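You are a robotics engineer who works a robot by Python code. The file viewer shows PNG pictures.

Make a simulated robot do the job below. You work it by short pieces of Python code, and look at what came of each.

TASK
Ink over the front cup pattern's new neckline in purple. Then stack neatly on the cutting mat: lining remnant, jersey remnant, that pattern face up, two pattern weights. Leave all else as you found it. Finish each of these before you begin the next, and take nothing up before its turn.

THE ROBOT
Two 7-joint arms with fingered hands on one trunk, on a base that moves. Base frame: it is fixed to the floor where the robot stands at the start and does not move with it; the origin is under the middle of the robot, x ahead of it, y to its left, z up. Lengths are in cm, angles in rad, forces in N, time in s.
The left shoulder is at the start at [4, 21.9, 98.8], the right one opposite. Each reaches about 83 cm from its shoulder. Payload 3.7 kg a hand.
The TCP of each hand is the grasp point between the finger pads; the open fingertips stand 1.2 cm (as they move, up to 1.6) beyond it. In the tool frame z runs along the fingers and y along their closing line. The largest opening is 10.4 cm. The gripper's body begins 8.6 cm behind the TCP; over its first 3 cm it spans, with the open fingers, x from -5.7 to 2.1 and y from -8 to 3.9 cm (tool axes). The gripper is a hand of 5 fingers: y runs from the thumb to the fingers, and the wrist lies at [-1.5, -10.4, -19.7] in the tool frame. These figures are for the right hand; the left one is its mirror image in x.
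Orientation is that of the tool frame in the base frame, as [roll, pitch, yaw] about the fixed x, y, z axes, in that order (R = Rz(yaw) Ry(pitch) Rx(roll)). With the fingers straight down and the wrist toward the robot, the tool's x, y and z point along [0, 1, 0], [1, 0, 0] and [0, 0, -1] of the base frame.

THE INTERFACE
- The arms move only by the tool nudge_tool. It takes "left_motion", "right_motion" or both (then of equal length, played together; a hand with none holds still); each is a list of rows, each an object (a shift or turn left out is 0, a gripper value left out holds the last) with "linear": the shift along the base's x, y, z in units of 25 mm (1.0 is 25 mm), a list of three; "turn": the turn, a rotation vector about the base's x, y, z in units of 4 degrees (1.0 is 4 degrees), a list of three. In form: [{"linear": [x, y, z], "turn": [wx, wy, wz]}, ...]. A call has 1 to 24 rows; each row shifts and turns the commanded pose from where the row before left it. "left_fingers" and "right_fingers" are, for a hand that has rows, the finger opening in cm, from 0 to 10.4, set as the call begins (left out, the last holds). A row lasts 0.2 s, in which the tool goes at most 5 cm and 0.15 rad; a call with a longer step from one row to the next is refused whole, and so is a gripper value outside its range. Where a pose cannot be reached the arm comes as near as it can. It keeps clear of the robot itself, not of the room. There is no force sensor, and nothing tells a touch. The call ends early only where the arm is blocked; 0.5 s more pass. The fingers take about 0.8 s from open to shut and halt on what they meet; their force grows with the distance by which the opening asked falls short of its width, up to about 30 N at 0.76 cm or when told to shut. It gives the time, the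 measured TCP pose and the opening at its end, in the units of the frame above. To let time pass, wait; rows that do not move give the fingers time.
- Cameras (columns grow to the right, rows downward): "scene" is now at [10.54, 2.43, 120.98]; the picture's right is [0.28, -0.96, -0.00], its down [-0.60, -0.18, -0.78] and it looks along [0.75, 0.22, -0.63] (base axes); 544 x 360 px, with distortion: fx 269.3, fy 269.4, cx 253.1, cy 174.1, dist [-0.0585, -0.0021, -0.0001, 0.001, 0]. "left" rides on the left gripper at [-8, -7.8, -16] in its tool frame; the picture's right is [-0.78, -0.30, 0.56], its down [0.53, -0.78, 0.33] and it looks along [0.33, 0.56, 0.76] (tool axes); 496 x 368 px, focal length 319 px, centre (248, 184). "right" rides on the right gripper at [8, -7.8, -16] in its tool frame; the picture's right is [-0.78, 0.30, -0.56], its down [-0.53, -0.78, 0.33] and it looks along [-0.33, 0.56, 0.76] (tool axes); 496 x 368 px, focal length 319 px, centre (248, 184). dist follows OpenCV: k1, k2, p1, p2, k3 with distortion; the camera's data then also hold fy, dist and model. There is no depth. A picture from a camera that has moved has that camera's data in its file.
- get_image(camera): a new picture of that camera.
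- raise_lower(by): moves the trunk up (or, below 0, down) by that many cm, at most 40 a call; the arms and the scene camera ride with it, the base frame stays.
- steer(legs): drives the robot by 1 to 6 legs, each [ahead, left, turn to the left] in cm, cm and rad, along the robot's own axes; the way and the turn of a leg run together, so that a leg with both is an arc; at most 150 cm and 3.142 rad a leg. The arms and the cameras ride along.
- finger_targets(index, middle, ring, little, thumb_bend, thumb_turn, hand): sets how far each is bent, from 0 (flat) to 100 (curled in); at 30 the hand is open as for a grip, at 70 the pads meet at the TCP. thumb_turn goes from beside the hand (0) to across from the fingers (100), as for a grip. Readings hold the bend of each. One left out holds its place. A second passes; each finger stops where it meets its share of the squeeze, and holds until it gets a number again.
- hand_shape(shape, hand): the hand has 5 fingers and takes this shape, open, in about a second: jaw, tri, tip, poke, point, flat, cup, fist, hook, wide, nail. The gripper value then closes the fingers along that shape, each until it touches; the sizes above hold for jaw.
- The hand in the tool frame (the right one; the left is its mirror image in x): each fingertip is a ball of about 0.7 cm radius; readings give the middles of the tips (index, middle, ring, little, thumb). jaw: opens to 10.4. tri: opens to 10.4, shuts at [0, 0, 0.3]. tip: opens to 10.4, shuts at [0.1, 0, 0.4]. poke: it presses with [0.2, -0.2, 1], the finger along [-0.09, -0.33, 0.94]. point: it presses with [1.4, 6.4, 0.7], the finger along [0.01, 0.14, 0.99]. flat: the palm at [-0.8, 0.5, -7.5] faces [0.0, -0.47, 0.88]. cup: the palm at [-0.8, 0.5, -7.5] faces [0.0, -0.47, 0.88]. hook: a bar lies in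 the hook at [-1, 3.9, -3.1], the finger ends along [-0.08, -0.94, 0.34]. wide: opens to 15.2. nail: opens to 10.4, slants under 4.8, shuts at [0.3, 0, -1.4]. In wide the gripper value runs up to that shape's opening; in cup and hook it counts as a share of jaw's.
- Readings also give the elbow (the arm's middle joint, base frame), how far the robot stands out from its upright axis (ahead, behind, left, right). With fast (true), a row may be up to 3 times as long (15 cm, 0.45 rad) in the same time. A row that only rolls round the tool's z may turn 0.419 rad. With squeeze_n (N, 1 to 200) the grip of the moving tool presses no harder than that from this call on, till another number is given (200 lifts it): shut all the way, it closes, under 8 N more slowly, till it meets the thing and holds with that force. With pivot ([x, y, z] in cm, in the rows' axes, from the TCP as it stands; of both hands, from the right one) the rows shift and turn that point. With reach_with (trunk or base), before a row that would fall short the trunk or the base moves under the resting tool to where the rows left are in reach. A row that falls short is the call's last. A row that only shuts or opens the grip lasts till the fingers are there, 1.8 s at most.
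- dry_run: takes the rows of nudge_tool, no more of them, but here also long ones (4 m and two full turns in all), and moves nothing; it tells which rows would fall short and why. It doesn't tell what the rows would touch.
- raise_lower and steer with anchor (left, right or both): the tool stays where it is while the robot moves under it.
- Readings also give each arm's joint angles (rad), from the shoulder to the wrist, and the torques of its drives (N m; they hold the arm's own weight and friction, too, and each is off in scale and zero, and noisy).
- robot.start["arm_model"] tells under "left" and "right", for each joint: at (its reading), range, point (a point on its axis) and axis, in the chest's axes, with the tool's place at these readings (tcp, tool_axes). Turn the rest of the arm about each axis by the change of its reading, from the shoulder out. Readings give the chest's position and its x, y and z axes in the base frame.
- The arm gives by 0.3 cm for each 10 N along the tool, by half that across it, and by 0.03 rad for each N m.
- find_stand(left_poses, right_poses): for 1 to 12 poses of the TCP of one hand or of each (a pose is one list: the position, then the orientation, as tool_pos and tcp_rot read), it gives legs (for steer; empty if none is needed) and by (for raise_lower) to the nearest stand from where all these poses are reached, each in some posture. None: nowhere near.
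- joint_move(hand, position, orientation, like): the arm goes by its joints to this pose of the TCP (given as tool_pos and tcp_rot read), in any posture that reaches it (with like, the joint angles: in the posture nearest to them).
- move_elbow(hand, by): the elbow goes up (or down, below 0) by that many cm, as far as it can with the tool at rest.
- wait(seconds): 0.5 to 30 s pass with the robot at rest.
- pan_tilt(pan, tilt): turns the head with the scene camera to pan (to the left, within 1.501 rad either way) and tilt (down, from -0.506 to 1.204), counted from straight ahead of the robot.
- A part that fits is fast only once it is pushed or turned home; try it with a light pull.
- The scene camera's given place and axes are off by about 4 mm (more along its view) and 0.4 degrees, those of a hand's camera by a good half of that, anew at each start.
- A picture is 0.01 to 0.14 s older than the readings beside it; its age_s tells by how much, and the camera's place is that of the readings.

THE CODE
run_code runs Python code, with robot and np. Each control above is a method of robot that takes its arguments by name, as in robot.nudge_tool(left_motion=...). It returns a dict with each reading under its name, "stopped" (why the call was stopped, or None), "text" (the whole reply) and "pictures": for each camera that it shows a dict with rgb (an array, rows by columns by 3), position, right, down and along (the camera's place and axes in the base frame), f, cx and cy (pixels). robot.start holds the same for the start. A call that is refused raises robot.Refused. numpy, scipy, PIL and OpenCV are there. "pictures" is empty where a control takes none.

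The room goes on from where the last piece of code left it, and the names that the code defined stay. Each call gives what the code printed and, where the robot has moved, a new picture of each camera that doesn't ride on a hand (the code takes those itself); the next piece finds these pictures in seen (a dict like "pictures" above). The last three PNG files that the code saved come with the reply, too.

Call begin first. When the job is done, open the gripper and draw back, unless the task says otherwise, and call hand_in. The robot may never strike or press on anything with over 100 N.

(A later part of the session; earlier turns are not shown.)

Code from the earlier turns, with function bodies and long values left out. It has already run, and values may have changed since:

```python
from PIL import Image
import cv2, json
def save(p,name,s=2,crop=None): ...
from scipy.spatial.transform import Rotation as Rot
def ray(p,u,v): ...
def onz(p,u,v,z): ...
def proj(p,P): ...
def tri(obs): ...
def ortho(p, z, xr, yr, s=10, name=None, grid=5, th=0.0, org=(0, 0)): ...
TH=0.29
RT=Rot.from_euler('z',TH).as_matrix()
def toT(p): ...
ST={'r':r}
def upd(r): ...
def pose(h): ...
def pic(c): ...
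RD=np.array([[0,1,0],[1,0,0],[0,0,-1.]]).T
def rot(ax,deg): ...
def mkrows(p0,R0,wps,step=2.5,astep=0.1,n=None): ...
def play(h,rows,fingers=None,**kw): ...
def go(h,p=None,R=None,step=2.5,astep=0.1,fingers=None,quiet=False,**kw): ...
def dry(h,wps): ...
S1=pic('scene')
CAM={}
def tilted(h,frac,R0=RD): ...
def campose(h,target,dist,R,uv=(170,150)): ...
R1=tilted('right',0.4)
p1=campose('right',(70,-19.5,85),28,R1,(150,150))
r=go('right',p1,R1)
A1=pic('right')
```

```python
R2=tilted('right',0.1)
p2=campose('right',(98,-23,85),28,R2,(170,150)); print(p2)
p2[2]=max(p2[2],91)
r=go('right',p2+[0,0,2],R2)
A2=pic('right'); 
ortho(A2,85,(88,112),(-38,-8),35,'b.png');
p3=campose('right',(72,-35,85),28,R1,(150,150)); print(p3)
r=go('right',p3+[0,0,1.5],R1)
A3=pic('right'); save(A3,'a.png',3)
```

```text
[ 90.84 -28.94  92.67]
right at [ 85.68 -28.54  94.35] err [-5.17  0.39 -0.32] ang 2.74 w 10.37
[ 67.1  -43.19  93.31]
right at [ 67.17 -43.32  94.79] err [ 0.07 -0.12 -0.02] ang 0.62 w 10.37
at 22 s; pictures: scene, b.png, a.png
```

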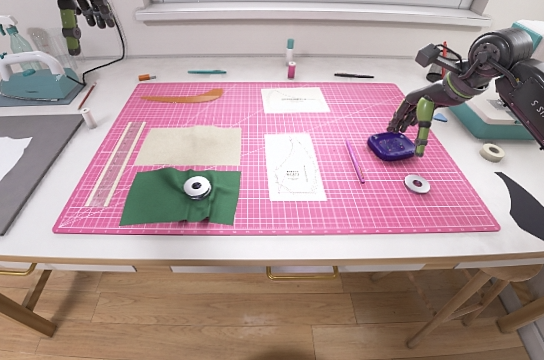

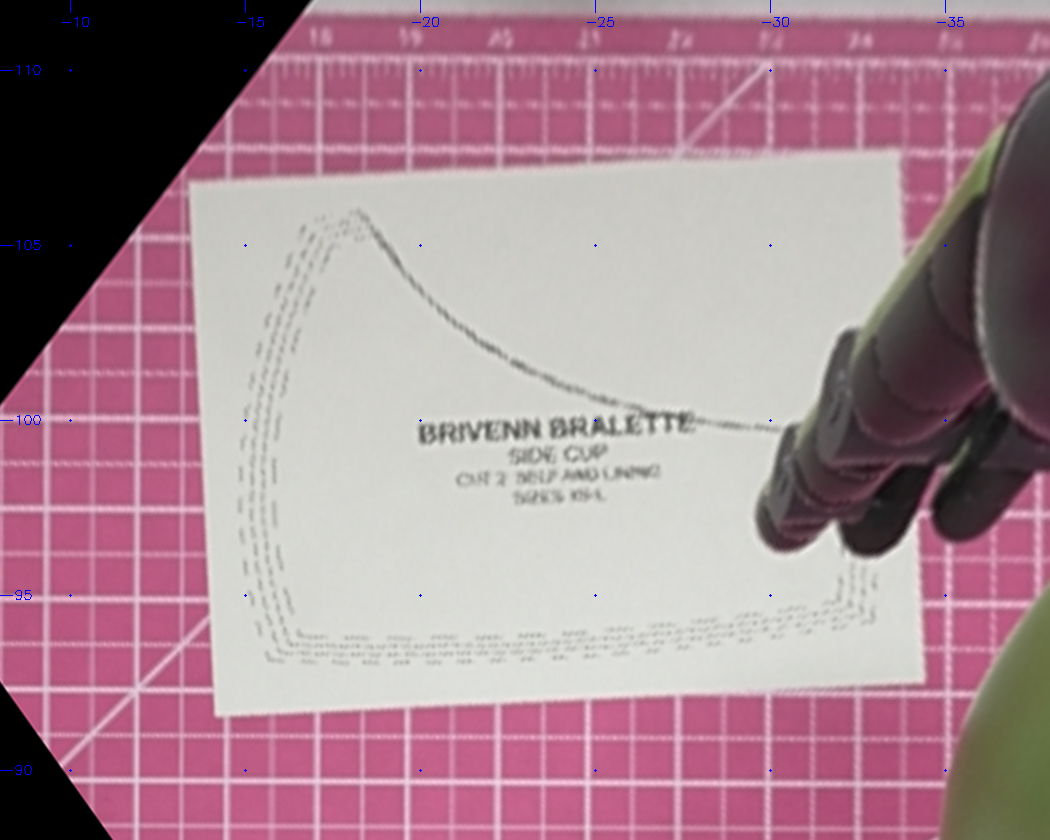

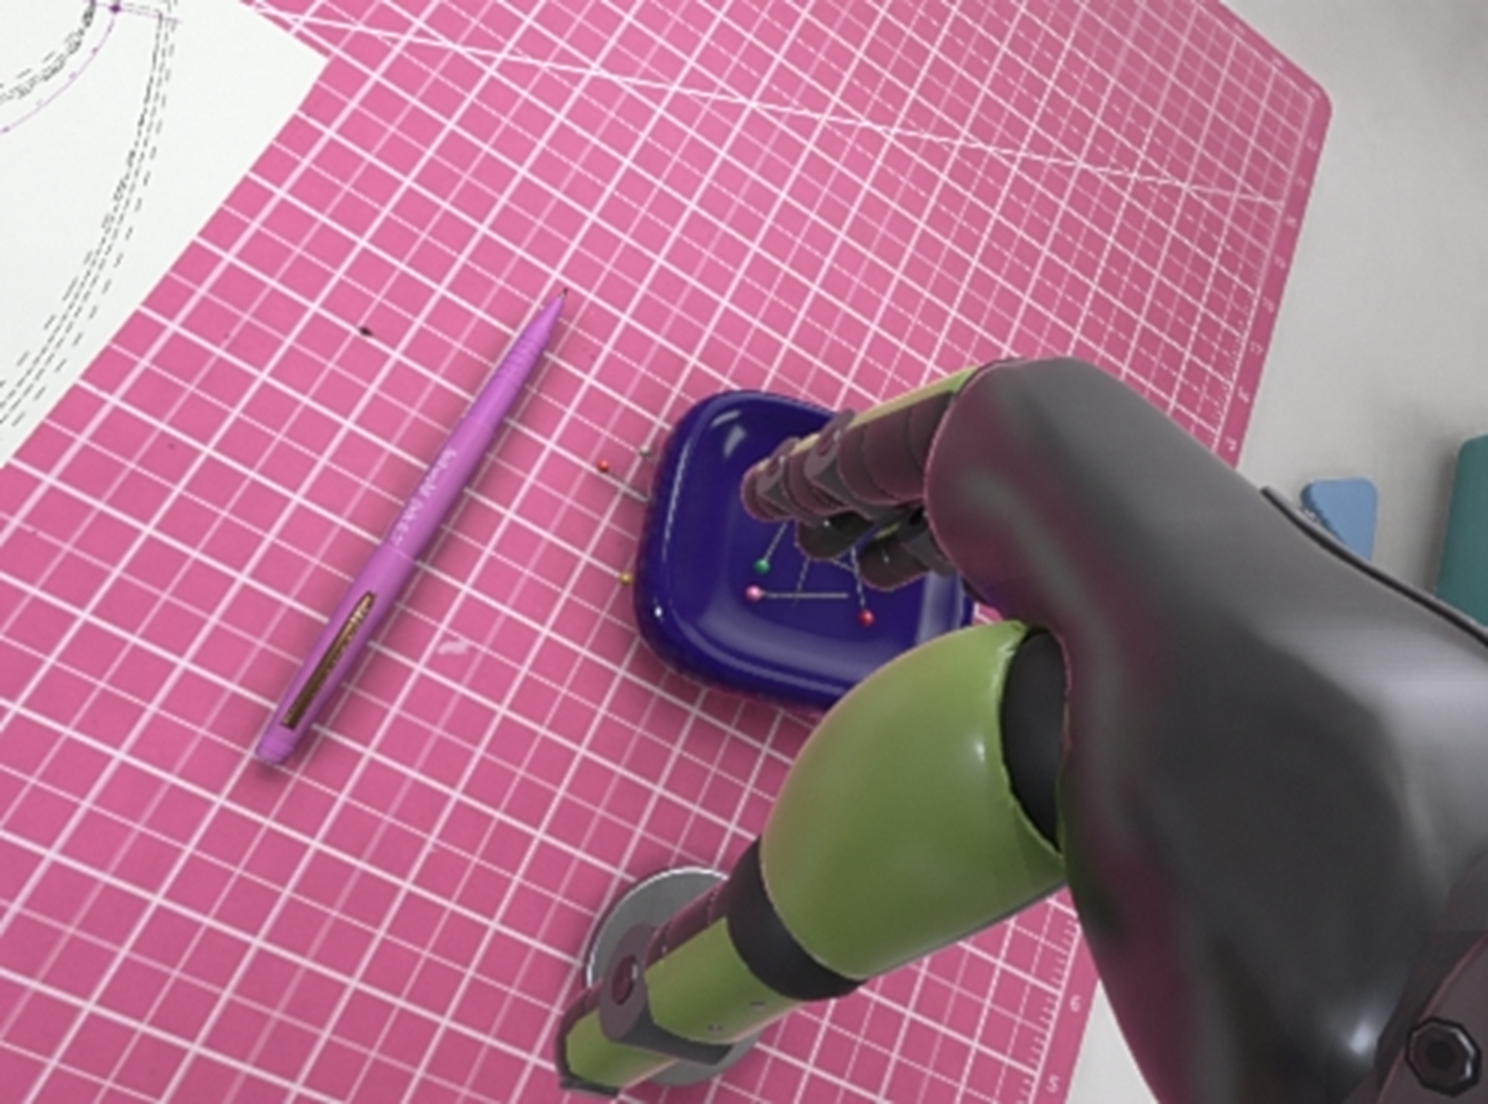

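```python
RL1=tilted('left',0.0)
p=campose('left',(62,3,86),27,RL1,(310,190)); print(p)
p[2]=max(p[2],93)
r=go('left',p,RL1)
B1=pic('left'); save(B1,'a.png',3)
print(r['left_joint angles'],r['left_elbow'])
```

```text
[56.99  5.84 93.3 ]
left at [57.02  5.77 93.35] err [ 0.03 -0.08  0.05] ang 0.2 w 10.36
[1.333, 0.84, -1.155, 2.215, 0.955, -1.663, 1.222] [26.58, 43.83, 104.79]
at 25 s; pictures: scene, a.png
```

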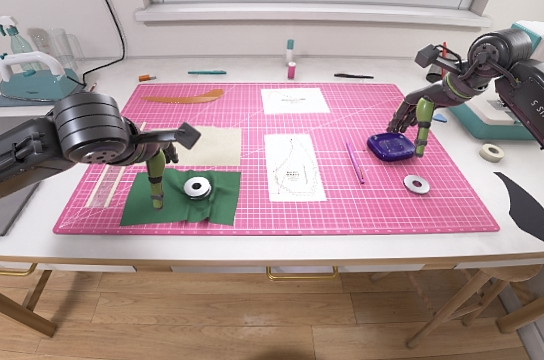

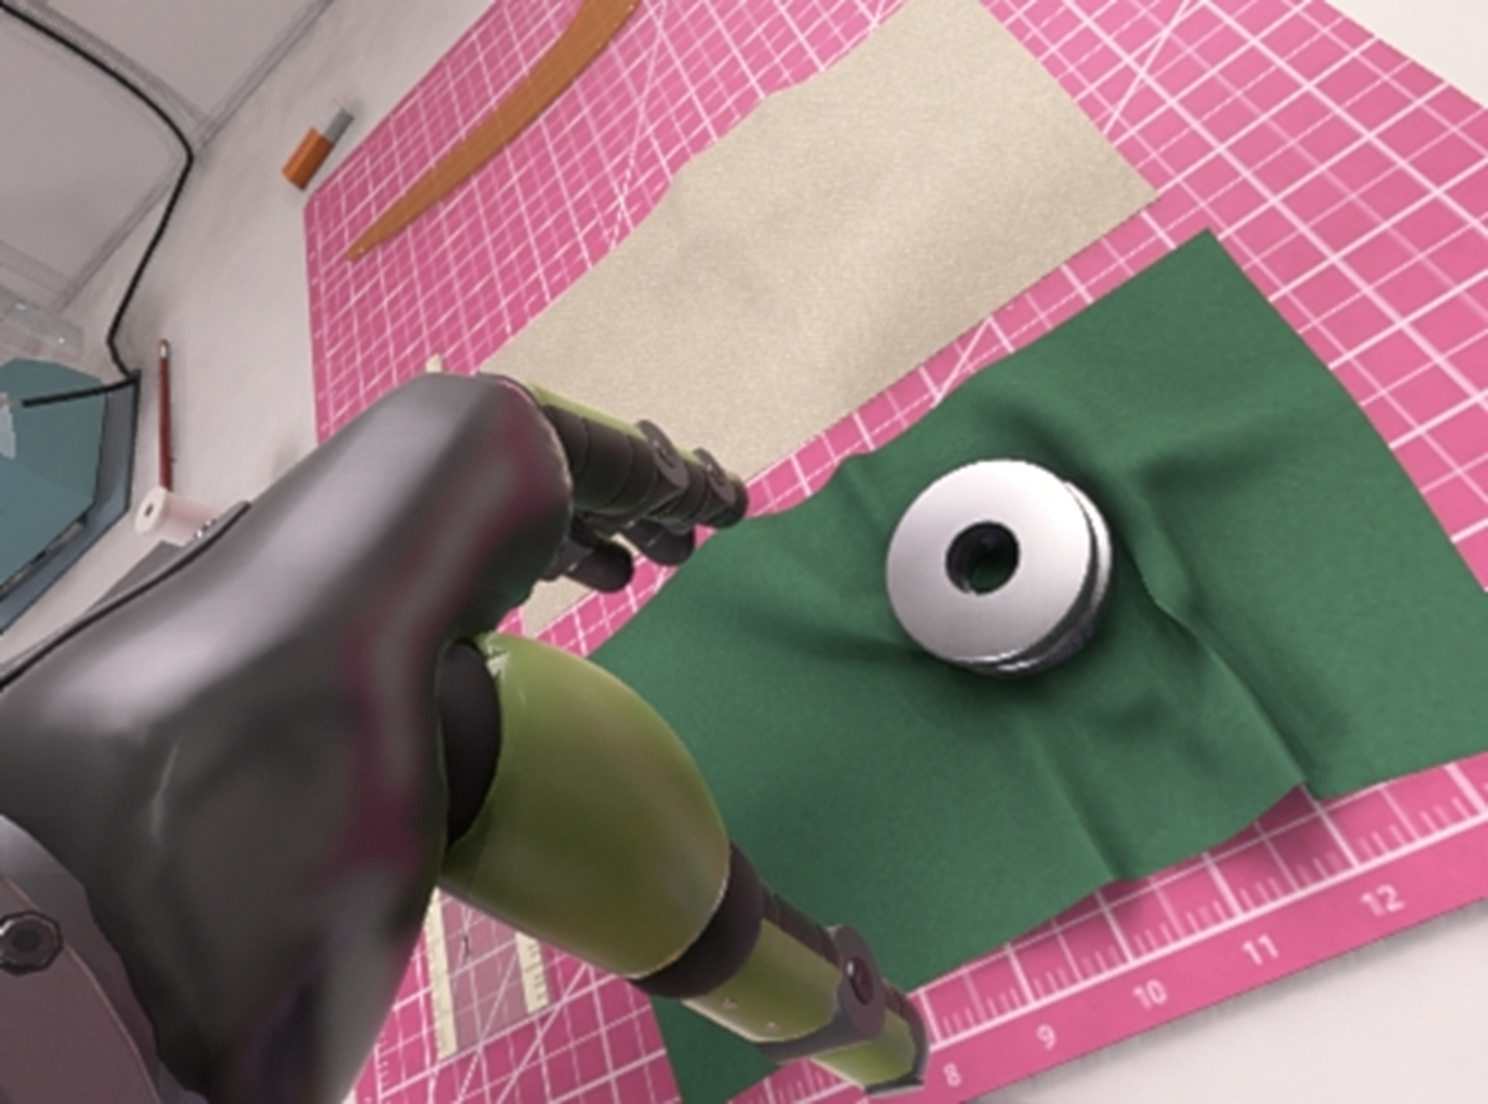

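```python
from scipy.optimize import least_squares
from scipy.ndimage import map_coordinates
U0,V0,ZM=51.4,28.6,85.3
def withpose(p,x):
    q=dict(p); Rr=Rot.from_rotvec(x[3:]).as_matrix()
    q['position']=p['position']+x[:3]
    for k in ['right','down','along']: q[k]=Rr@p[k]
    return q
def orthonorm(p):
    q=dict(p); M=np.stack([p['right'],p['down'],p['along']],1); U,_,Vt=np.linalg.svd(M); M=U@Vt
    q['right'],q['down'],q['along']=M.T; return q
def rays(p,uv):
    uv=np.asarray(uv,float).reshape(-1,2); fy=p.get('fy',p['f'])
    if 'dist' in p:
        K=np.array([[p['f'],0,p['cx']],[0,fy,p['cy']],[0,0,1.]])
        xy=cv2.undistortPoints(uv[:,None],K,np.array(p['dist'],float))[:,0]
    else: xy=(uv-[p['cx'],p['cy']])/p['f']
    return p['along']+xy[:,:1]*p['right']+xy[:,1:]*p['down']
def onzs(p,uv,z):
    d=rays(p,uv); return p['position']+d*((z-p['position'][2])/d[:,2:])
def gridmeas(p,half,maxd=48):
    im=p['rgb'].astype(float); H,W=im.shape[:2]; out=[]
    ts=np.linspace(-half,half,25)
    for ax in (0,1):
        if ax==0: a,b=np.meshgrid(U0+2.54*np.arange(1,23),V0-2.54*(np.arange(1,68)/2+0.25))
        else: a,b=np.meshgrid(U0+2.54*(np.arange(1,44)/2+0.25),V0-2.54*np.arange(1,35))
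        C=np.stack([a.ravel(),b.ravel(),np.full(a.size,ZM)],1)
        D=C-p['position']; ok=(np.linalg.norm(D,axis=1)<maxd)&(D@p['along']>0.55*np.linalg.norm(D,axis=1)); C=C[ok]
        uv=proj(p,C); ok=(uv[:,0]>10)&(uv[:,0]<W-10)&(uv[:,1]>10)&(uv[:,1]<H-10); C=C[ok]
        e=np.eye(3)[ax]; f=np.eye(3)[1-ax]
        P=C[:,None,None]+ts[None,:,None,None]*e+np.linspace(-.3,.3,7)[None,None,:,None]*f
        uv=proj(p,P)
        ch=[map_coordinates(im[...,k],[uv[...,1],uv[...,0]],order=1,mode='nearest').mean(2) for k in range(3)]
        for i in range(len(C)):
            R_,G,B=ch[0][i],ch[1][i],ch[2][i]; k=G.argmax()
            if k<4 or k>20: continue
            l,r_=G[:k].argmin(),k+G[k:].argmin()
            if not(R_[l]>1.3*G[l] and R_[r_]>1.3*G[r_] and R_[l]>110 and R_[r_]>110 and abs(G[l]-G[r_])<22 and G[k]-max(G[l],G[r_])>22): continue
            w=np.clip(G-(G[k]+max(G[l],G[r_]))/2,0,None); w[:l]=0; w[r_:]=0
            t=(w*ts).sum()/w.sum(); out.append((*proj(p,C[i]+t*e),ax,C[i][ax]))
    return np.array(out)
def gridfit(p,verbose=True,maxd=48):
    p=orthonorm(p); x=np.zeros(6)
    for half in (0.8,0.6,0.45,0.45):
        m=gridmeas(withpose(p,x),half,maxd)
        def res(x):
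            q=withpose(p,x); P=onzs(q,m[:,:2],ZM); d=np.linalg.norm(P-q['position'],axis=1)
            return (P[np.arange(len(m)),m[:,2].astype(int)]-m[:,3])*30/d
        s=least_squares(res,x,loss='cauchy',f_scale=0.1 if half>0.7 else 0.03); x=s.x
    q=withpose(p,x); q['raw']=p; q['m']=m[np.abs(s.fun)<0.06]
    if verbose: print('n',len(m),'inl',len(q['m']),'med',round(np.median(np.abs(s.fun)),4),'dp',x[:3],'dr deg',np.degrees(x[3:]))
    return q
A1c,A2c,A3c,B1c=[gridfit(q) for q in (A1,A2,A3,B1)]
```

```text
n 359 inl 359 med 0.0023 dp [ 0.04 -0.01 -0.06] dr deg [-0.11 -0.01  0.18]
n 221 inl 221 med 0.0026 dp [ 0.    0.06 -0.09] dr deg [-0.2   0.04  0.21]
n 468 inl 468 med 0.0022 dp [ 0.06  0.03 -0.21] dr deg [-0.08  0.02  0.17]
n 116 inl 116 med 0.0032 dp [0.19 0.14 0.2 ] dr deg [-0.13 -0.11  0.27]
at 25 s; pictures: none, as the robot has not moved
```

```python
r=go('left',(57,12,102),RD)
r=go('right',(65,-35,96),R1)
PV=[A1c]
R3=tilted('right',0.6)
for tgt,Rr,uv,d in [((76,-21,85.3),R3,(160,150),23.5),((65,-18,85.3),R3,(160,150),23.5),((68,-19,85.3),rot('z',35)@RD,(200,100),30)]:
    p=campose('right',tgt,d,Rr,uv); 
    tips=np.array(ST['r']['right_fingertips'])@Rr.T+p; lo=tips[:,2].min()
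    if lo<88: p[2]+=88-lo
    r=go('right',p,Rr); upd(robot.wait(seconds=0.5))
    PV.append(gridfit(pic('right')))
ims=[ortho(q,85.35,(57,83),(-27,-13),40) for q in PV]
Image.fromarray(np.hstack(ims[1:])).save('a.png')
```

```text
left at [ 56.73  11.89 101.84] err [-0.27 -0.11 -0.16] ang 0.2 w 10.36
right at [ 65.04 -34.98  96.23] err [0.04 0.02 0.23] ang 0.25 w 10.37
right at [ 72.25 -28.71  90.63] err [-0.33 -0.23 -0.07] ang 0.39 w 10.37
n 304 inl 304 med 0.002 dp [ 0.01 -0.06 -0.14] dr deg [-0.08  0.01  0.25]
right at [ 61.63 -25.29  90.65] err [ 0.05  0.19 -0.05] ang 0.54 w 10.37
n 287 inl 287 med 0.0025 dp [-0.04 -0.03 -0.16] dr deg [-0.07 -0.03  0.32]
right at [ 60.94 -31.11  91.25] err [0.12 0.03 0.08] ang 0.21 w 10.37
n 288 inl 288 med 0.0043 dp [ 0.14 -0.03 -0.2 ] dr deg [-0.12 -0.07  0.09]
at 35 s; pictures: scene, a.png
```

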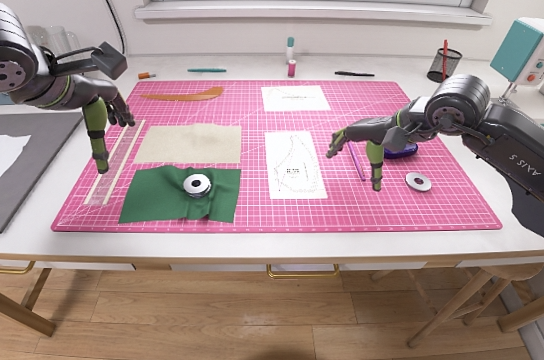

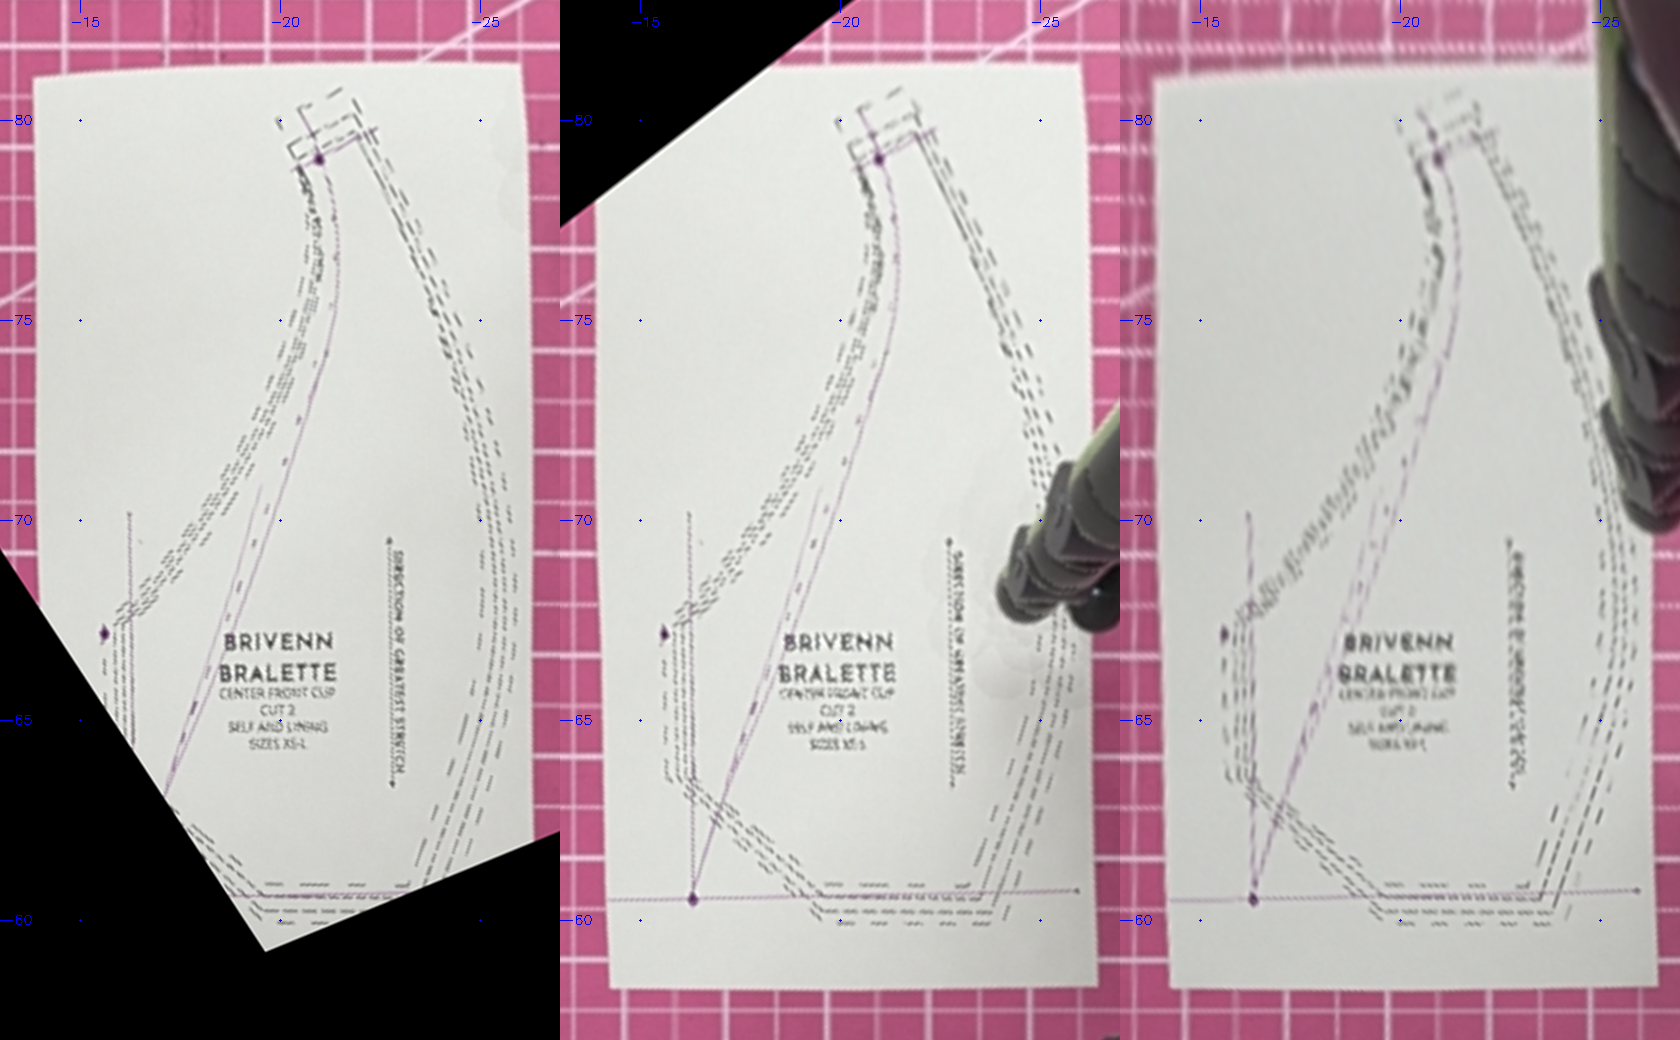

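```python
def dotuv(p,P,r=4):
    u,v=proj(p,P); H,W=p['rgb'].shape[:2]
    if not(r+2<u<W-r-2 and r+2<v<H-r-2): return None
    G=p['rgb'][...,1].astype(float)
    for it in range(3):
        ys,xs=np.mgrid[int(round(v))-r:int(round(v))+r+1,int(round(u))-r:int(round(u))+r+1]
        g=G[ys,xs]; w=np.clip((np.percentile(g,80)+g.min())/2-g,0,None)
        u,v=(w*xs).sum()/w.sum(),(w*ys).sum()/w.sum()
    return u,v
DOTS=[]
for P in [(79.03,-20.97,85.35),(60.52,-16.32,85.35),(67.15,-15.6,85.35)]:
    obs=[(q,*dotuv(q,P)) for q in PV if dotuv(q,P)]
    X,e=tri(obs); DOTS.append(X); print(np.round(X,3).tolist(),e)
# fused ortho
acc=0;wt=0
for q in PV[:3]:
    o=ortho(q,85.38,(57,83),(-27,-13),50,grid=0).astype(float); m=(o.sum(2)>0)&(cv2.blur(o[...,1],(41,41))>120)
    m=cv2.erode(m.astype(np.uint8),np.ones((7,7)))
    acc=acc+o*m[...,None]; wt=wt+m[...,None]
F=(acc/np.maximum(wt,1)); 
guess=np.array([(79.03,-20.97),(78.2,-21.25),(77,-21.42),(76,-21.4),(75,-21.3),(74,-21.1),(72,-20.45),(70,-19.77),(68,-19.05),(66,-18.3),(64,-17.55),(62,-16.8),(60.52,-16.32)])
us=np.arange(78.7,60.8,-0.2); vs=np.interp(-us,-guess[:,0],guess[:,1]); pts=[]
for u,v in zip(us,vs):
    t=np.linspace(-.14,.14,29); g=np.mean([map_coordinates(F[...,1],[np.full(29,(83-u-du)*50),(-13-(v+t+du*np.interp(-u,-us,np.gradient(vs,us))))*50],order=1) for du in (-.1,0,.1)],0)
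    w=np.clip((g.max()+g.min())/2-g,0,None); pts.append((u,v+(w*t).sum()/w.sum()))
pts=np.array([DOTS[0][:2]]*3+pts+[DOTS[1][:2]]*3)
s=least_squares(lambda c:np.polyval(c,(pts[:,0]-70)/10)-pts[:,1],np.polyfit((pts[:,0]-70)/10,pts[:,1],7),loss='cauchy',f_scale=0.02); CO=s.x
print(np.round(s.fun,2))
im=np.clip((F-90)*255/150,0,255).astype(np.uint8); im2=im.copy()
for u in np.arange(60.5,79.1,0.25): cv2.circle(im2,(int(round((-13-np.polyval(CO,(u-70)/10))*50)),int(round((83-u)*50))),2,(255,0,0),-1)
Image.fromarray(np.hstack([im,im2])).save('a.png')
```

```text
[79.071, -20.885, 85.189] [0.094, 0.061, 0.098, 0.245]
[60.534, -16.312, 85.338] [0.005, 0.004, 0.001]
[67.16, -15.596, 85.332] [0.006, 0.0, 0.005, 0.002]
[-0.   -0.   -0.    0.07  0.09  0.07  0.05  0.04  0.02 -0.01  0.   -0.
 -0.01 -0.03 -0.05 -0.01 -0.01 -0.01 -0.    0.   -0.01  0.02  0.02  0.02
  0.02  0.02  0.02  0.02  0.   -0.01 -0.02 -0.03 -0.01  0.01 -0.09 -0.01
  0.   -0.   -0.   -0.07 -0.    0.01 -0.    0.    0.01  0.01  0.    0.01
  0.   -0.   -0.    0.   -0.   -0.   -0.   -0.01 -0.   -0.01 -0.01 -0.01
 -0.01 -0.01  0.02  0.02  0.02  0.07  0.03  0.01  0.    0.   -0.01  0.01
  0.01  0.01 -0.01  0.   -0.02 -0.04 -0.02 -0.02 -0.02 -0.    0.    0.01
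  0.02  0.01  0.    0.01  0.    0.    0.   -0.02 -0.04  0.    0.    0.  ]
at 35 s; pictures: a.png
```

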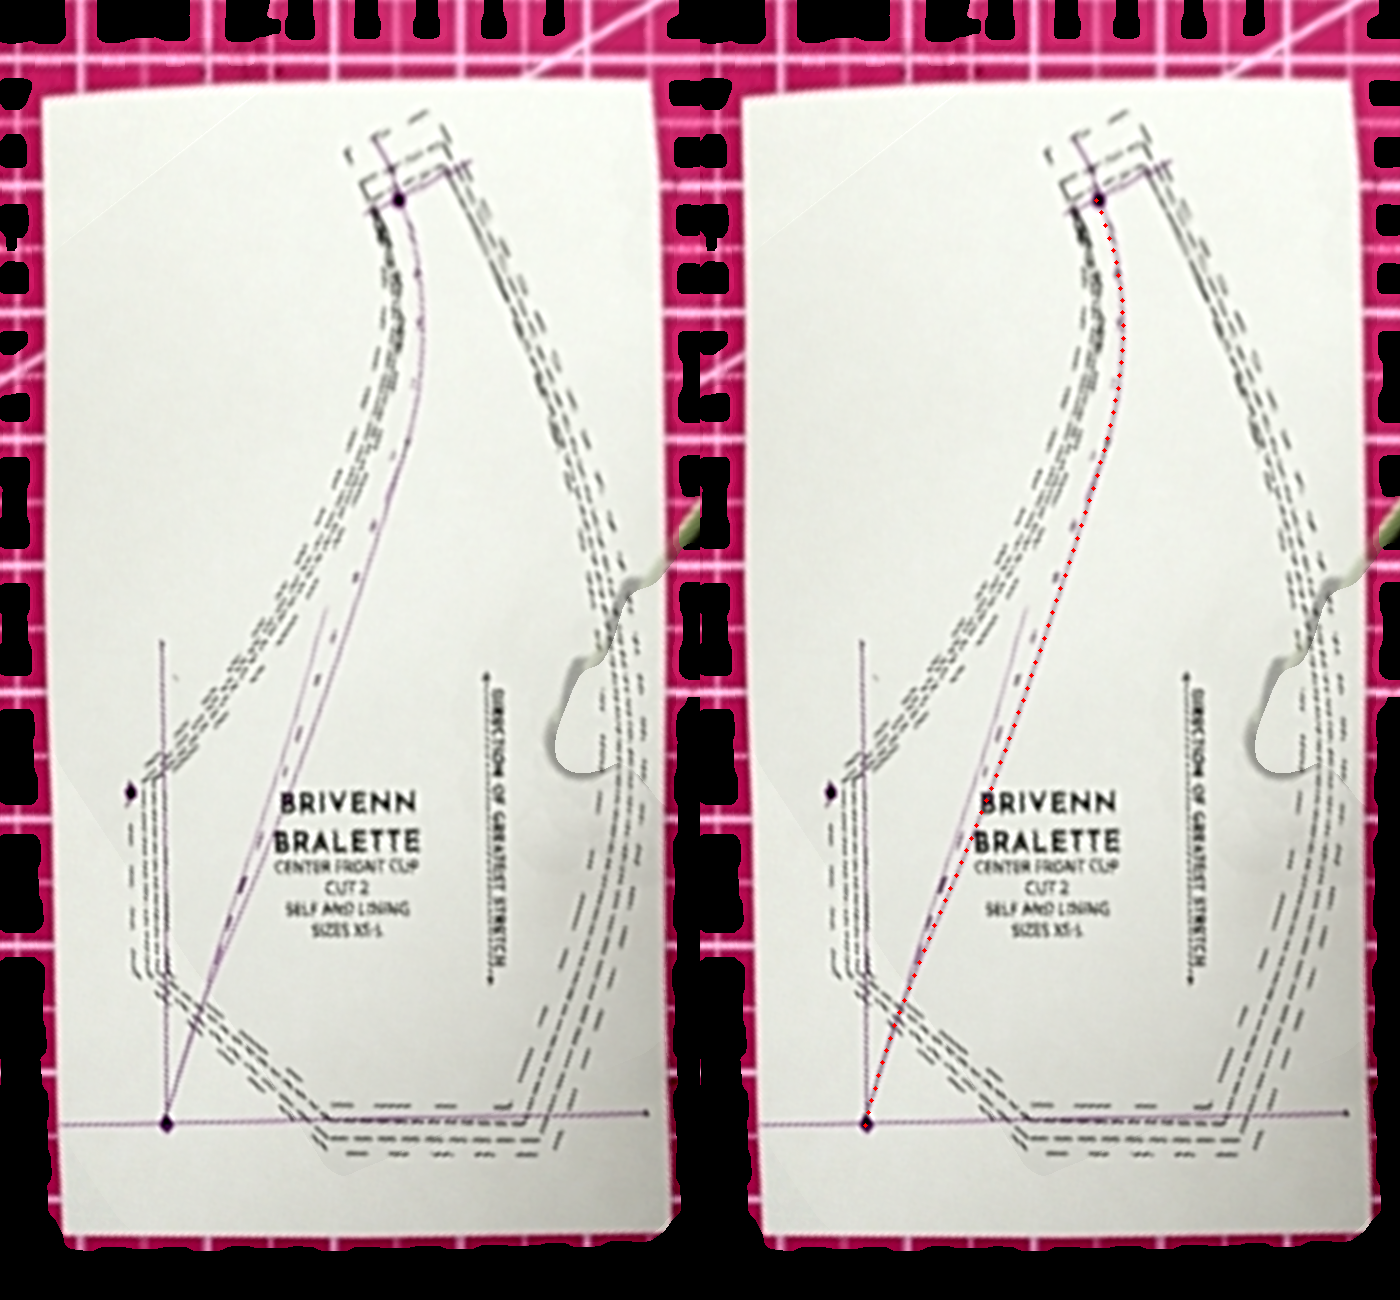

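```python
DOTS[0]=tri([(q,*dotuv(q,(79.03,-20.97,85.35))) for q in PV[:3]])[0]; print(DOTS[0])
pts[:3]=DOTS[0][:2]
s=least_squares(lambda c:np.polyval(c,(pts[:,0]-70)/10)-pts[:,1],CO,loss='cauchy',f_scale=0.02); CO=s.x; print(np.round(s.fun[:15],2))
def line(u): return np.polyval(CO,(np.asarray(u)-70)/10)
ortho(A3c,85.85,(61,83),(-44,-29),45,'a.png',grid=1);
RP=rot('z',90)@RD; print(RP)
dry('right',[((72,-35.3,93),RP),((72,-35.3,86.5),RP)])
RW=rot('x',60)@RD; print(RW)
dry('right',[((70,-25,100),RW),((79,-17,92),RW),((60,-12,92),RW)])
```

```text
[ 79.03 -20.97  85.35]
[-0.01 -0.01 -0.01  0.02  0.05  0.04  0.03  0.03  0.01 -0.02 -0.   -0.01
 -0.01 -0.03 -0.05]
[[-1.  0.  0.]
 [ 0.  1.  0.]
 [ 0.  0. -1.]]
right hand would fall short: row 1, 2, 3, 4, 5, 6, 7, 8, 9, 10, 11, 12 (row 1: joint 7 at its end (1 is at the shoulder); short by 0.9 cm and 0.087 rad; another posture of the arm reaches the last pose; with reach_with the robot looks for a place from which the rows are in reach)
right fingertips at the last pose, as now bent (base frame): [[76.9, -7.9, 86.2], [78.5, -7.3, 86.1], [80.1, -6.8, 86.5], [81.6, -6.6, 88.4], [80.8, -18.9, 86.3]]
[[ 0.    1.    0.  ]
 [ 0.5   0.    0.87]
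 [ 0.87  0.   -0.5 ]]
every row is in reach
right fingertips at the last pose, as now bent (base frame): [[66.3, 7.8, 92.3], [66.6, 7.1, 90.8], [66.9, 5.9, 89.5], [67.4, 3.6, 89.2], [55.2, 4.1, 91.8]]
at 35 s; pictures: scene, a.png
```

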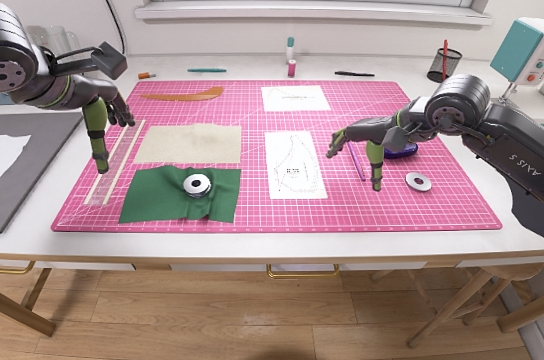

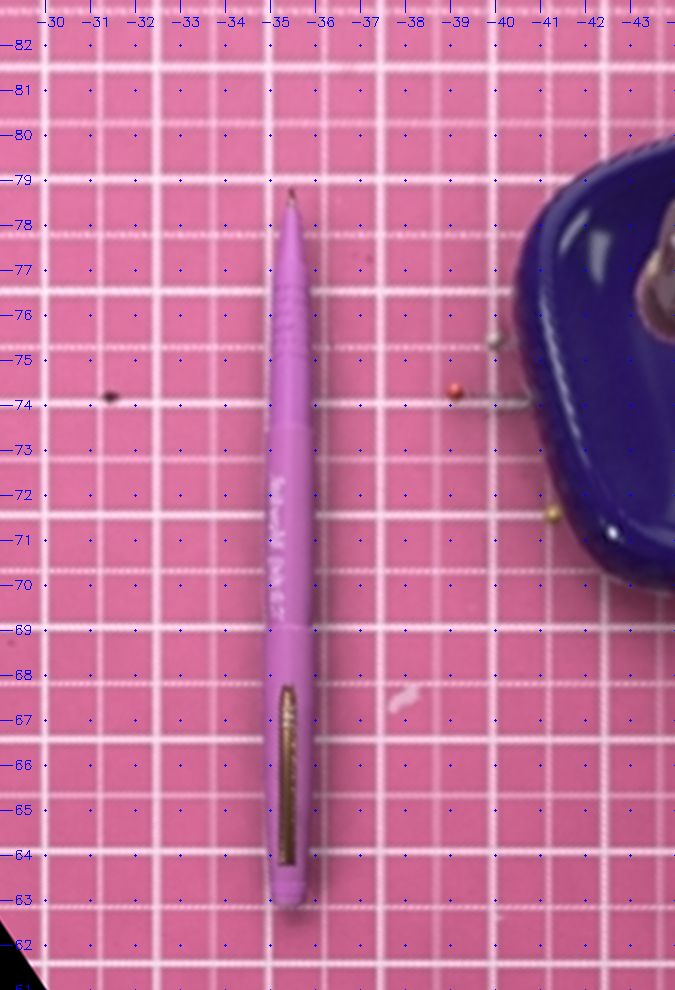

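```python
AM=robot.start['arm_model']
def fk(h,q,full=False):
    m=AM[h]; Rr=np.eye(3); t=np.zeros(3); pts=[]
    for i in range(7):
        a=np.array(m['axis'][i]); a/=np.linalg.norm(a); c=np.array(m['point'][i]); pts.append(Rr@c+t)
        Ri=Rot.from_rotvec(a*(q[i]-m['at'][i])).as_matrix()
        t=t+Rr@(c-Ri@c); Rr=Rr@Ri
    p=Rr@np.array(m['tcp'])+t; R=Rr@np.array(m['tool_axes']).T
    C=RT.T@np.array(ST['r']['chest axes']).T; c0=RT.T@np.array(ST['r']['chest position'])
    if full: return c0+C@p,C@R,np.array(pts)@C.T+c0
    return c0+C@p,C@R
def ik(h,p,R,q0,w=0.3):
    rg=np.array(AM[h]['range']); q0=np.clip(q0,rg[:,0]+1e-3,rg[:,1]-1e-3)
    def res(q):
        a,B=fk(h,q); return np.r_[a-p,20*Rot.from_matrix(B@R.T).as_rotvec(),w*(q-q0)]
    s=least_squares(res,q0,bounds=(rg[:,0],rg[:,1])); return s.x,np.linalg.norm(s.fun[:6])
def qnow(h): return np.array(ST['r'][h+'_joint angles'])
print(fk('right',qnow('right')),pose('right'),qnow('right'))
print(RT.T@np.array(ST['r']['chest position']))
qa=np.array([1.3,.75,-1.1,1.7,1.2,-1.55,0.9])
for nm,p,R in [('RD',(68,-32,97),RD),('pick',(71,-35.4,86.5),RP),('w1',(79,-17,92),RW),('w2',(60,-12,92),RW),('w3',(70,-15,92),rot('z',30)@RW),('w3',(70,-15,92),rot('z',-30)@RW)]:
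    for q0 in (qnow('right'),qa):
        q,e=ik('right',np.array(p),R,q0); print(nm,q,round(e,2),fk('right',q,True)[2][3])
```

```text
(array([ 60.76, -31.02,  91.37]), array([[-0.58,  0.82, -0.  ],
       [ 0.82,  0.58, -0.  ],
       [-0.  , -0.  , -1.  ]])) (array([ 60.94, -31.1 ,  91.22]), array([[-0.57,  0.82, -0.  ],
       [ 0.82,  0.57, -0.  ],
       [ 0.  , -0.  , -1.  ]])) [ 1.26  1.04 -1.1   1.94 -1.8   1.19 -2.88]
[ 12.12 -10.17 108.53]
RD [ 1.45  0.81 -1.13  1.74 -2.09  1.5  -2.31] 0.01 [ 39.01 -53.87 106.57]
RD [ 1.42  0.8  -1.09  1.74  1.03 -1.52  0.82] 0.0 [ 39.15 -53.65 105.92]
pick [ 2.07  0.77 -2.57  1.77 -2.09  0.08 -3.  ] 14.05 [ 37.47 -53.38 118.27]
pick [ 1.28  0.52 -0.83  0.75  1.6  -1.67 -1.39] 0.03 [ 43.46 -46.49 101.79]
w1 [ 1.08  0.51 -0.9   1.16 -1.55  0.71 -2.53] 0.01 [ 41.76 -46.06  96.37]
w1 [ 1.02  0.45 -0.73  1.16  1.46 -0.8   0.6 ] 0.01 [ 41.55 -44.64  94.53]
w2 [ 0.64  0.67 -0.69  2.07 -2.25  0.86 -1.79] 0.01 [ 32.59 -50.81  89.02]
w2 [ 0.67  0.69 -0.72  2.07  0.89 -0.84  1.38] 0.01 [ 32.77 -51.28  89.64]
w3 [ 1.    0.38 -0.59  1.07 -1.41  1.26 -3.  ] 0.06 [ 42.1  -42.65  93.91]
w3 [ 1.01  0.38 -0.61  1.06  1.75 -1.26  0.13] 0.01 [ 42.14 -42.83  94.11]
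w3 [ 0.75  0.54 -0.79  1.95 -2.86  1.07 -1.22] 0.1 [ 36.11 -47.01  89.06]
w3 [ 0.68  0.47 -0.7   1.95  0.26 -1.1   1.82] 0.01 [ 35.35 -45.28  87.14]
at 35 s; pictures: none, as the robot has not moved
```

```python
def jm(h,p,R,like):
    return upd(robot.joint_move(hand=h,position=(RT@np.array(p,float)).tolist(),orientation=Rot.from_matrix(RT@R).as_euler('xyz').tolist(),like=[float(x) for x in like]))
go('right',(62,-34,102),RD)
upd(robot.raise_lower(by=6))
upd(robot.steer(legs=[[6,0,0]]))
print(pose('right')[0],pose('left')[0],RT.T@np.array(ST['r']['chest position']))
tp=np.array([68,-34,107.]); Rt=rot('z',20)@RD
q,e=ik('right',tp,Rt,qa); print(q,e)
r=jm('right',tp,Rt,q); print(r['text'])
```

```text
right at [ 62.09 -33.94 101.92] err [ 0.09  0.06 -0.08] ang 0.28 w 10.37
[ 68.05 -33.9  107.88] [ 62.89  11.89 107.71] [ 18.3  -10.12 114.39]
[ 1.41  0.99 -0.94  1.88  1.33 -1.5   0.47] 0.0033322008282475925
t: 45.3
left_tool_pos: [56.7, 29.36, 107.9]
left_tcp_rot: [3.139, -0.002, 1.857]
left_grip_width: 10.36
left_shape: jaw
left_bend: [30.0, 30.0, 30.0, 30.0, 30.0, 97.0]
left_fingertips: [[-0.6, 5.79, 0.3], [1.1, 5.89, 0.4], [2.8, 5.99, 0.01], [4.23, 5.7, -1.91], [-0.02, -5.81, 0.19]]
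left_joint angles: [1.508, 0.979, -1.005, 2.138, 1.227, -1.723, 1.018]
left_joint torques: [11.61, -0.24, 6.2, -0.67, -0.68, 0.32, -0.08]
left_elbow: [28.59, 47.05, 114.42]
right_tool_pos: [74.89, -13.05, 106.99]
right_tcp_rot: [3.14, -0.003, 2.21]
right_grip_width: 10.37
right_shape: jaw
right_bend: [30.0, 30.0, 30.0, 30.0, 30.0, 97.0]
right_fingertips: [[0.52, 5.81, 0.33], [-1.05, 5.97, 0.33], [-2.84, 6.02, -0.02], [-4.34, 5.72, -1.85], [0.05, -5.94, 0.17]]
right_joint angles: [1.398, 0.983, -0.925, 1.883, 1.321, -1.504, 0.466]
right_joint torques: [10.38, 3.01, 5.82, -0.98, -0.46, 0.32, 0.08]
right_elbow: [55.79, -43.26, 112.58]
trunk travel left (down, up): [-38.2, 8.9]
robot x, y, heading: [19.97, -4.91, 0.286]
stands out: [57.9, 35.4, 54.7, 55.2]
chest position: [20.28, -4.59, 114.48]
chest axes: [[0.958, 0.2869, -0.0019], [-0.2869, 0.958, 0.0001], [0.0018, 0.0005, 1.0]]
head pan, tilt: [0.0, 0.799]
at 45 s; pictures: scene
```

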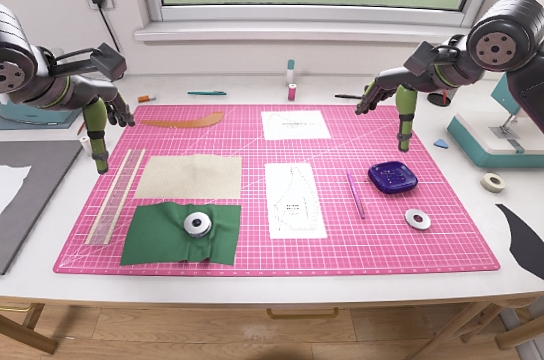

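```python
upd(robot.pan_tilt(pan=-0.1,tilt=0.9))
r=go('right',(71,-35.4,94),RP,fingers=3.5)
def grip(h,w,n=4,**kw):
    r=upd(robot.nudge_tool(**{h+'_motion':[{'linear':[0,0,0]}]*n,h+'_fingers':w},**kw)); return r
ims=[]
for w in (3.0,1.1,0,3.0):
    r=grip('right',w); print(w,r['right_grip_width'],r['right_fingertips'],r['right_bend'])
    ims.append(pic('right'))
print(r['right_joint angles'],pose('right'))
Image.fromarray(np.hstack([ims[0]['rgb'],ims[2]['rgb']])).resize((1984,736),Image.LANCZOS).save('a.png')
C1=gridfit(ims[3])
```

```text
right at [ 71.1  -35.5   94.12] err [ 0.1  -0.1   0.12] ang 0.41 w 3.59
3.0 3.01 [[0.58, 2.18, 0.44], [-1.17, 2.19, 0.4], [-2.71, 2.28, 0.02], [-4.3, 2.48, -1.2], [0.0, -2.25, 0.33]] [58.0, 58.0, 58.0, 58.0, 58.0, 100.0]
1.1 0.91 [[0.6, 1.13, 0.37], [-1.15, 1.23, 0.44], [-2.62, 1.29, 0.05], [-4.24, 1.5, -1.16], [-0.01, -0.99, 0.18]] [67.0, 67.0, 66.0, 66.0, 67.0, 100.0]
0 0.02 [[0.27, 0.62, 0.48], [-1.09, 0.09, 0.39], [-2.73, 0.43, 0.03], [-4.17, 0.47, -1.26], [-0.22, 0.01, 0.18]] [69.0, 71.0, 71.0, 71.0, 71.0, 100.0]
3.0 2.8 [[0.59, 2.24, 0.42], [-1.06, 2.12, 0.45], [-2.72, 2.27, 0.0], [-4.29, 2.45, -1.17], [0.04, -2.26, 0.34]] [59.0, 59.0, 58.0, 58.0, 59.0, 100.0]
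[1.194, 0.771, -0.902, 1.234, 1.777, -1.595, -1.162] (array([ 71.11, -35.5 ,  94.1 ]), array([[-1.  ,  0.  ,  0.01],
       [ 0.  ,  1.  ,  0.  ],
       [-0.01,  0.  , -1.  ]]))
n 327 inl 325 med 0.003 dp [ 0.42  0.24 -0.12] dr deg [ 0.02 -0.16  0.25]
at 56 s; pictures: scene, a.png
```

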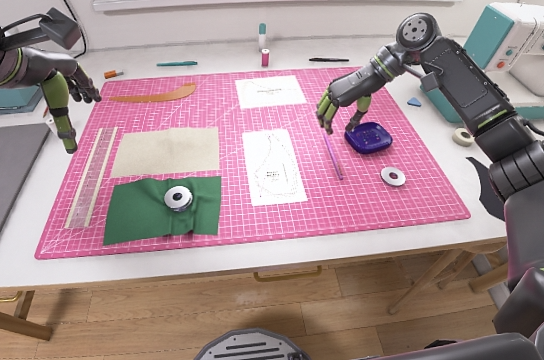

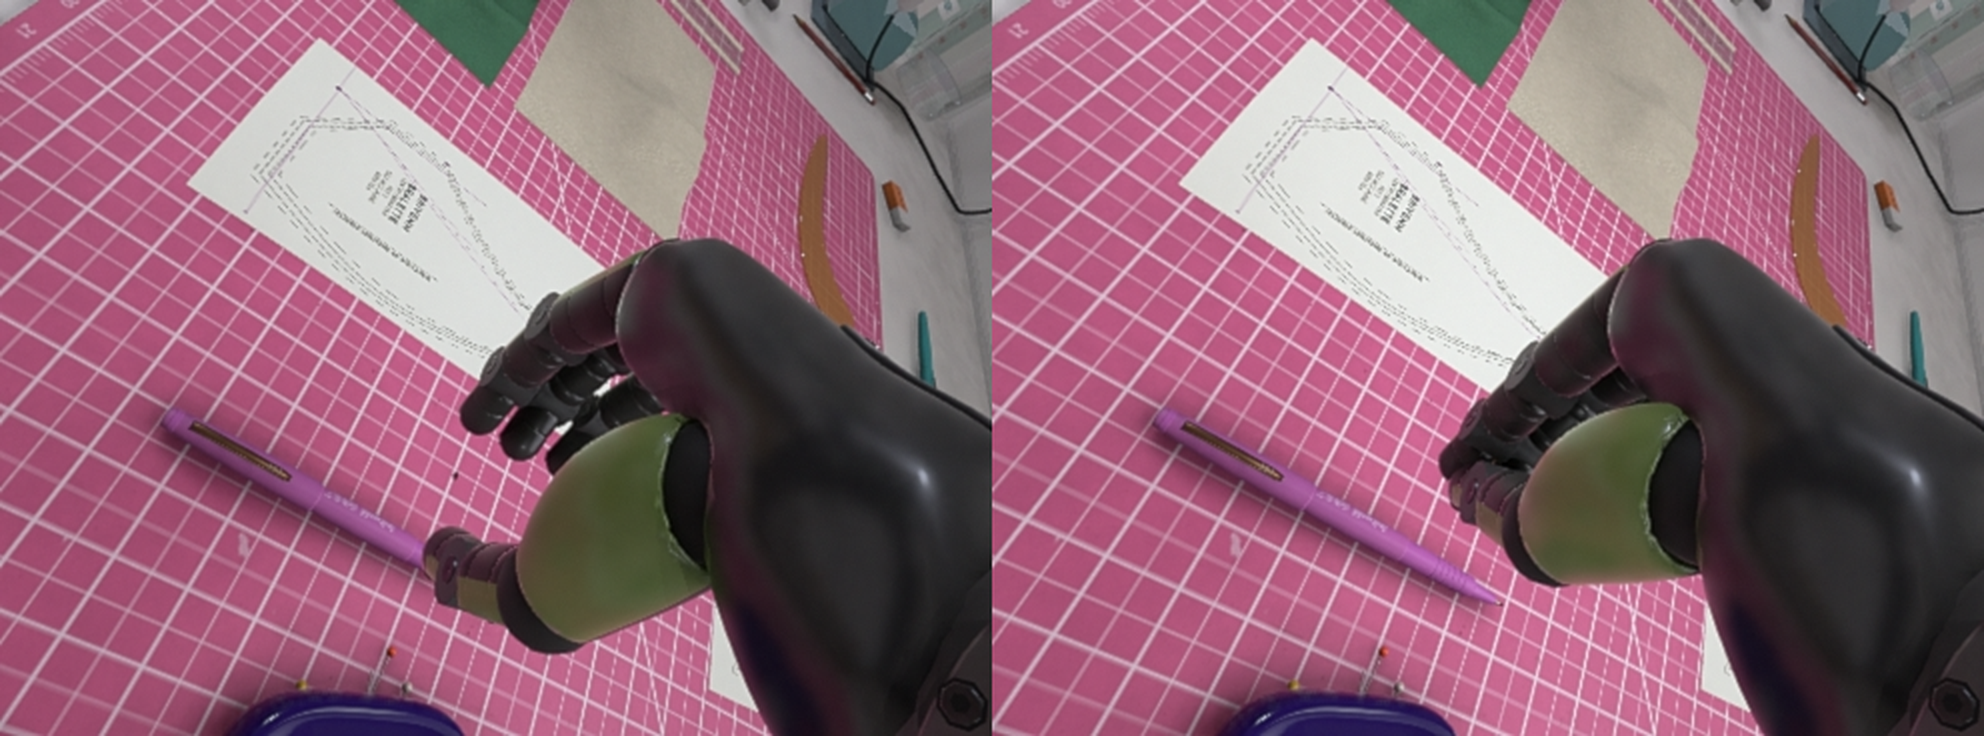

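```python
SET2=[C1]
for p,R in [((70,-35,95),rot('z',45)@RD),((70,-30,93),RD),((70,-27,96),rot('x',30)@RD),((71,-33,93),rot('x',20)@RP),((70,-33,95),rot('y',-15)@rot('z',60)@RD),((71,-35.4,91),RP)]:
    go('right',p,R,quiet=True); upd(robot.wait(seconds=0.5)); SET2.append(gridfit(pic('right')))
SET1=[A2c,A3c]+PV
def camM(q): return q['position'],np.stack([q['right'],q['down'],q['along']],1)
def he_res(x,sets,h):
    out=[]
    c=CAM[h][0]+x[:3]; U,_,Vt=np.linalg.svd(CAM[h][1]); Rc=Rot.from_rotvec(x[3:6]).as_matrix()@U@Vt
    for k,S in enumerate(sets):
        w=x[7+3*k:10+3*k]; Rw=rot('z',np.degrees(w[2])); t=np.array([w[0],w[1],x[6]])
        for q in S:
            P,R=camM(q); o=np.array([70,-20,85.])
            out+=list(o+Rw@(q['tp']+q['tR']@c-o)+t-P)+list(20*Rot.from_matrix(Rw@q['tR']@Rc@R.T).as_rotvec())
    return np.array(out)
s=least_squares(he_res,np.zeros(13),args=([SET1,SET2],'right')); print(s.x, np.degrees(s.x[[3,4,5,9,12]])); print(s.fun.reshape(-1,6))
```

```text
n 316 inl 316 med 0.0032 dp [ 0.33  0.05 -0.01] dr deg [-0.15 -0.15  0.16]
n 257 inl 257 med 0.0031 dp [ 0.   -0.03 -0.11] dr deg [-0.17  0.06  0.27]
n 329 inl 329 med 0.0027 dp [ 0.1   0.1  -0.25] dr deg [-0.2   0.01  0.08]
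n 275 inl 269 med 0.0034 dp [ 0.43  0.26 -0.14] dr deg [-0.01 -0.18  0.17]
n 327 inl 327 med 0.0046 dp [ 0.28  0.16 -0.08] dr deg [-0.11 -0.15  0.16]
n 277 inl 274 med 0.0038 dp [ 0.3   0.14 -0.03] dr deg [-0.08 -0.15  0.11]
[-0.34 -0.13  0.   -0.   -0.   -0.   -0.02  0.11  0.26  0.    0.15  0.23
  0.  ] [-0.   -0.07 -0.23  0.01  0.02]
[[ 0.05  0.06 -0.02  0.01  0.01 -0.01]
 [ 0.06 -0.03 -0.07  0.02  0.02 -0.03]
 [ 0.07  0.04  0.07 -0.02 -0.   -0.02]
 [-0.17 -0.06  0.01  0.01  0.01 -0.01]
 [ 0.02 -0.02  0.03  0.02 -0.01  0.01]
 [-0.03  0.    0.03  0.03  0.02  0.01]
 [ 0.06 -0.02  0.02  0.02 -0.01  0.02]
 [ 0.02  0.05  0.05 -0.02  0.04 -0.01]
 [ 0.03 -0.06 -0.05 -0.04 -0.    0.  ]
 [-0.06  0.03  0.03 -0.03 -0.04  0.01]
 [-0.02 -0.08 -0.05  0.03 -0.02 -0.  ]
 [ 0.01 -0.02  0.02 -0.01 -0.    0.01]
 [-0.05  0.1  -0.05 -0.01 -0.01 -0.02]]
at 71 s; pictures: scene
```

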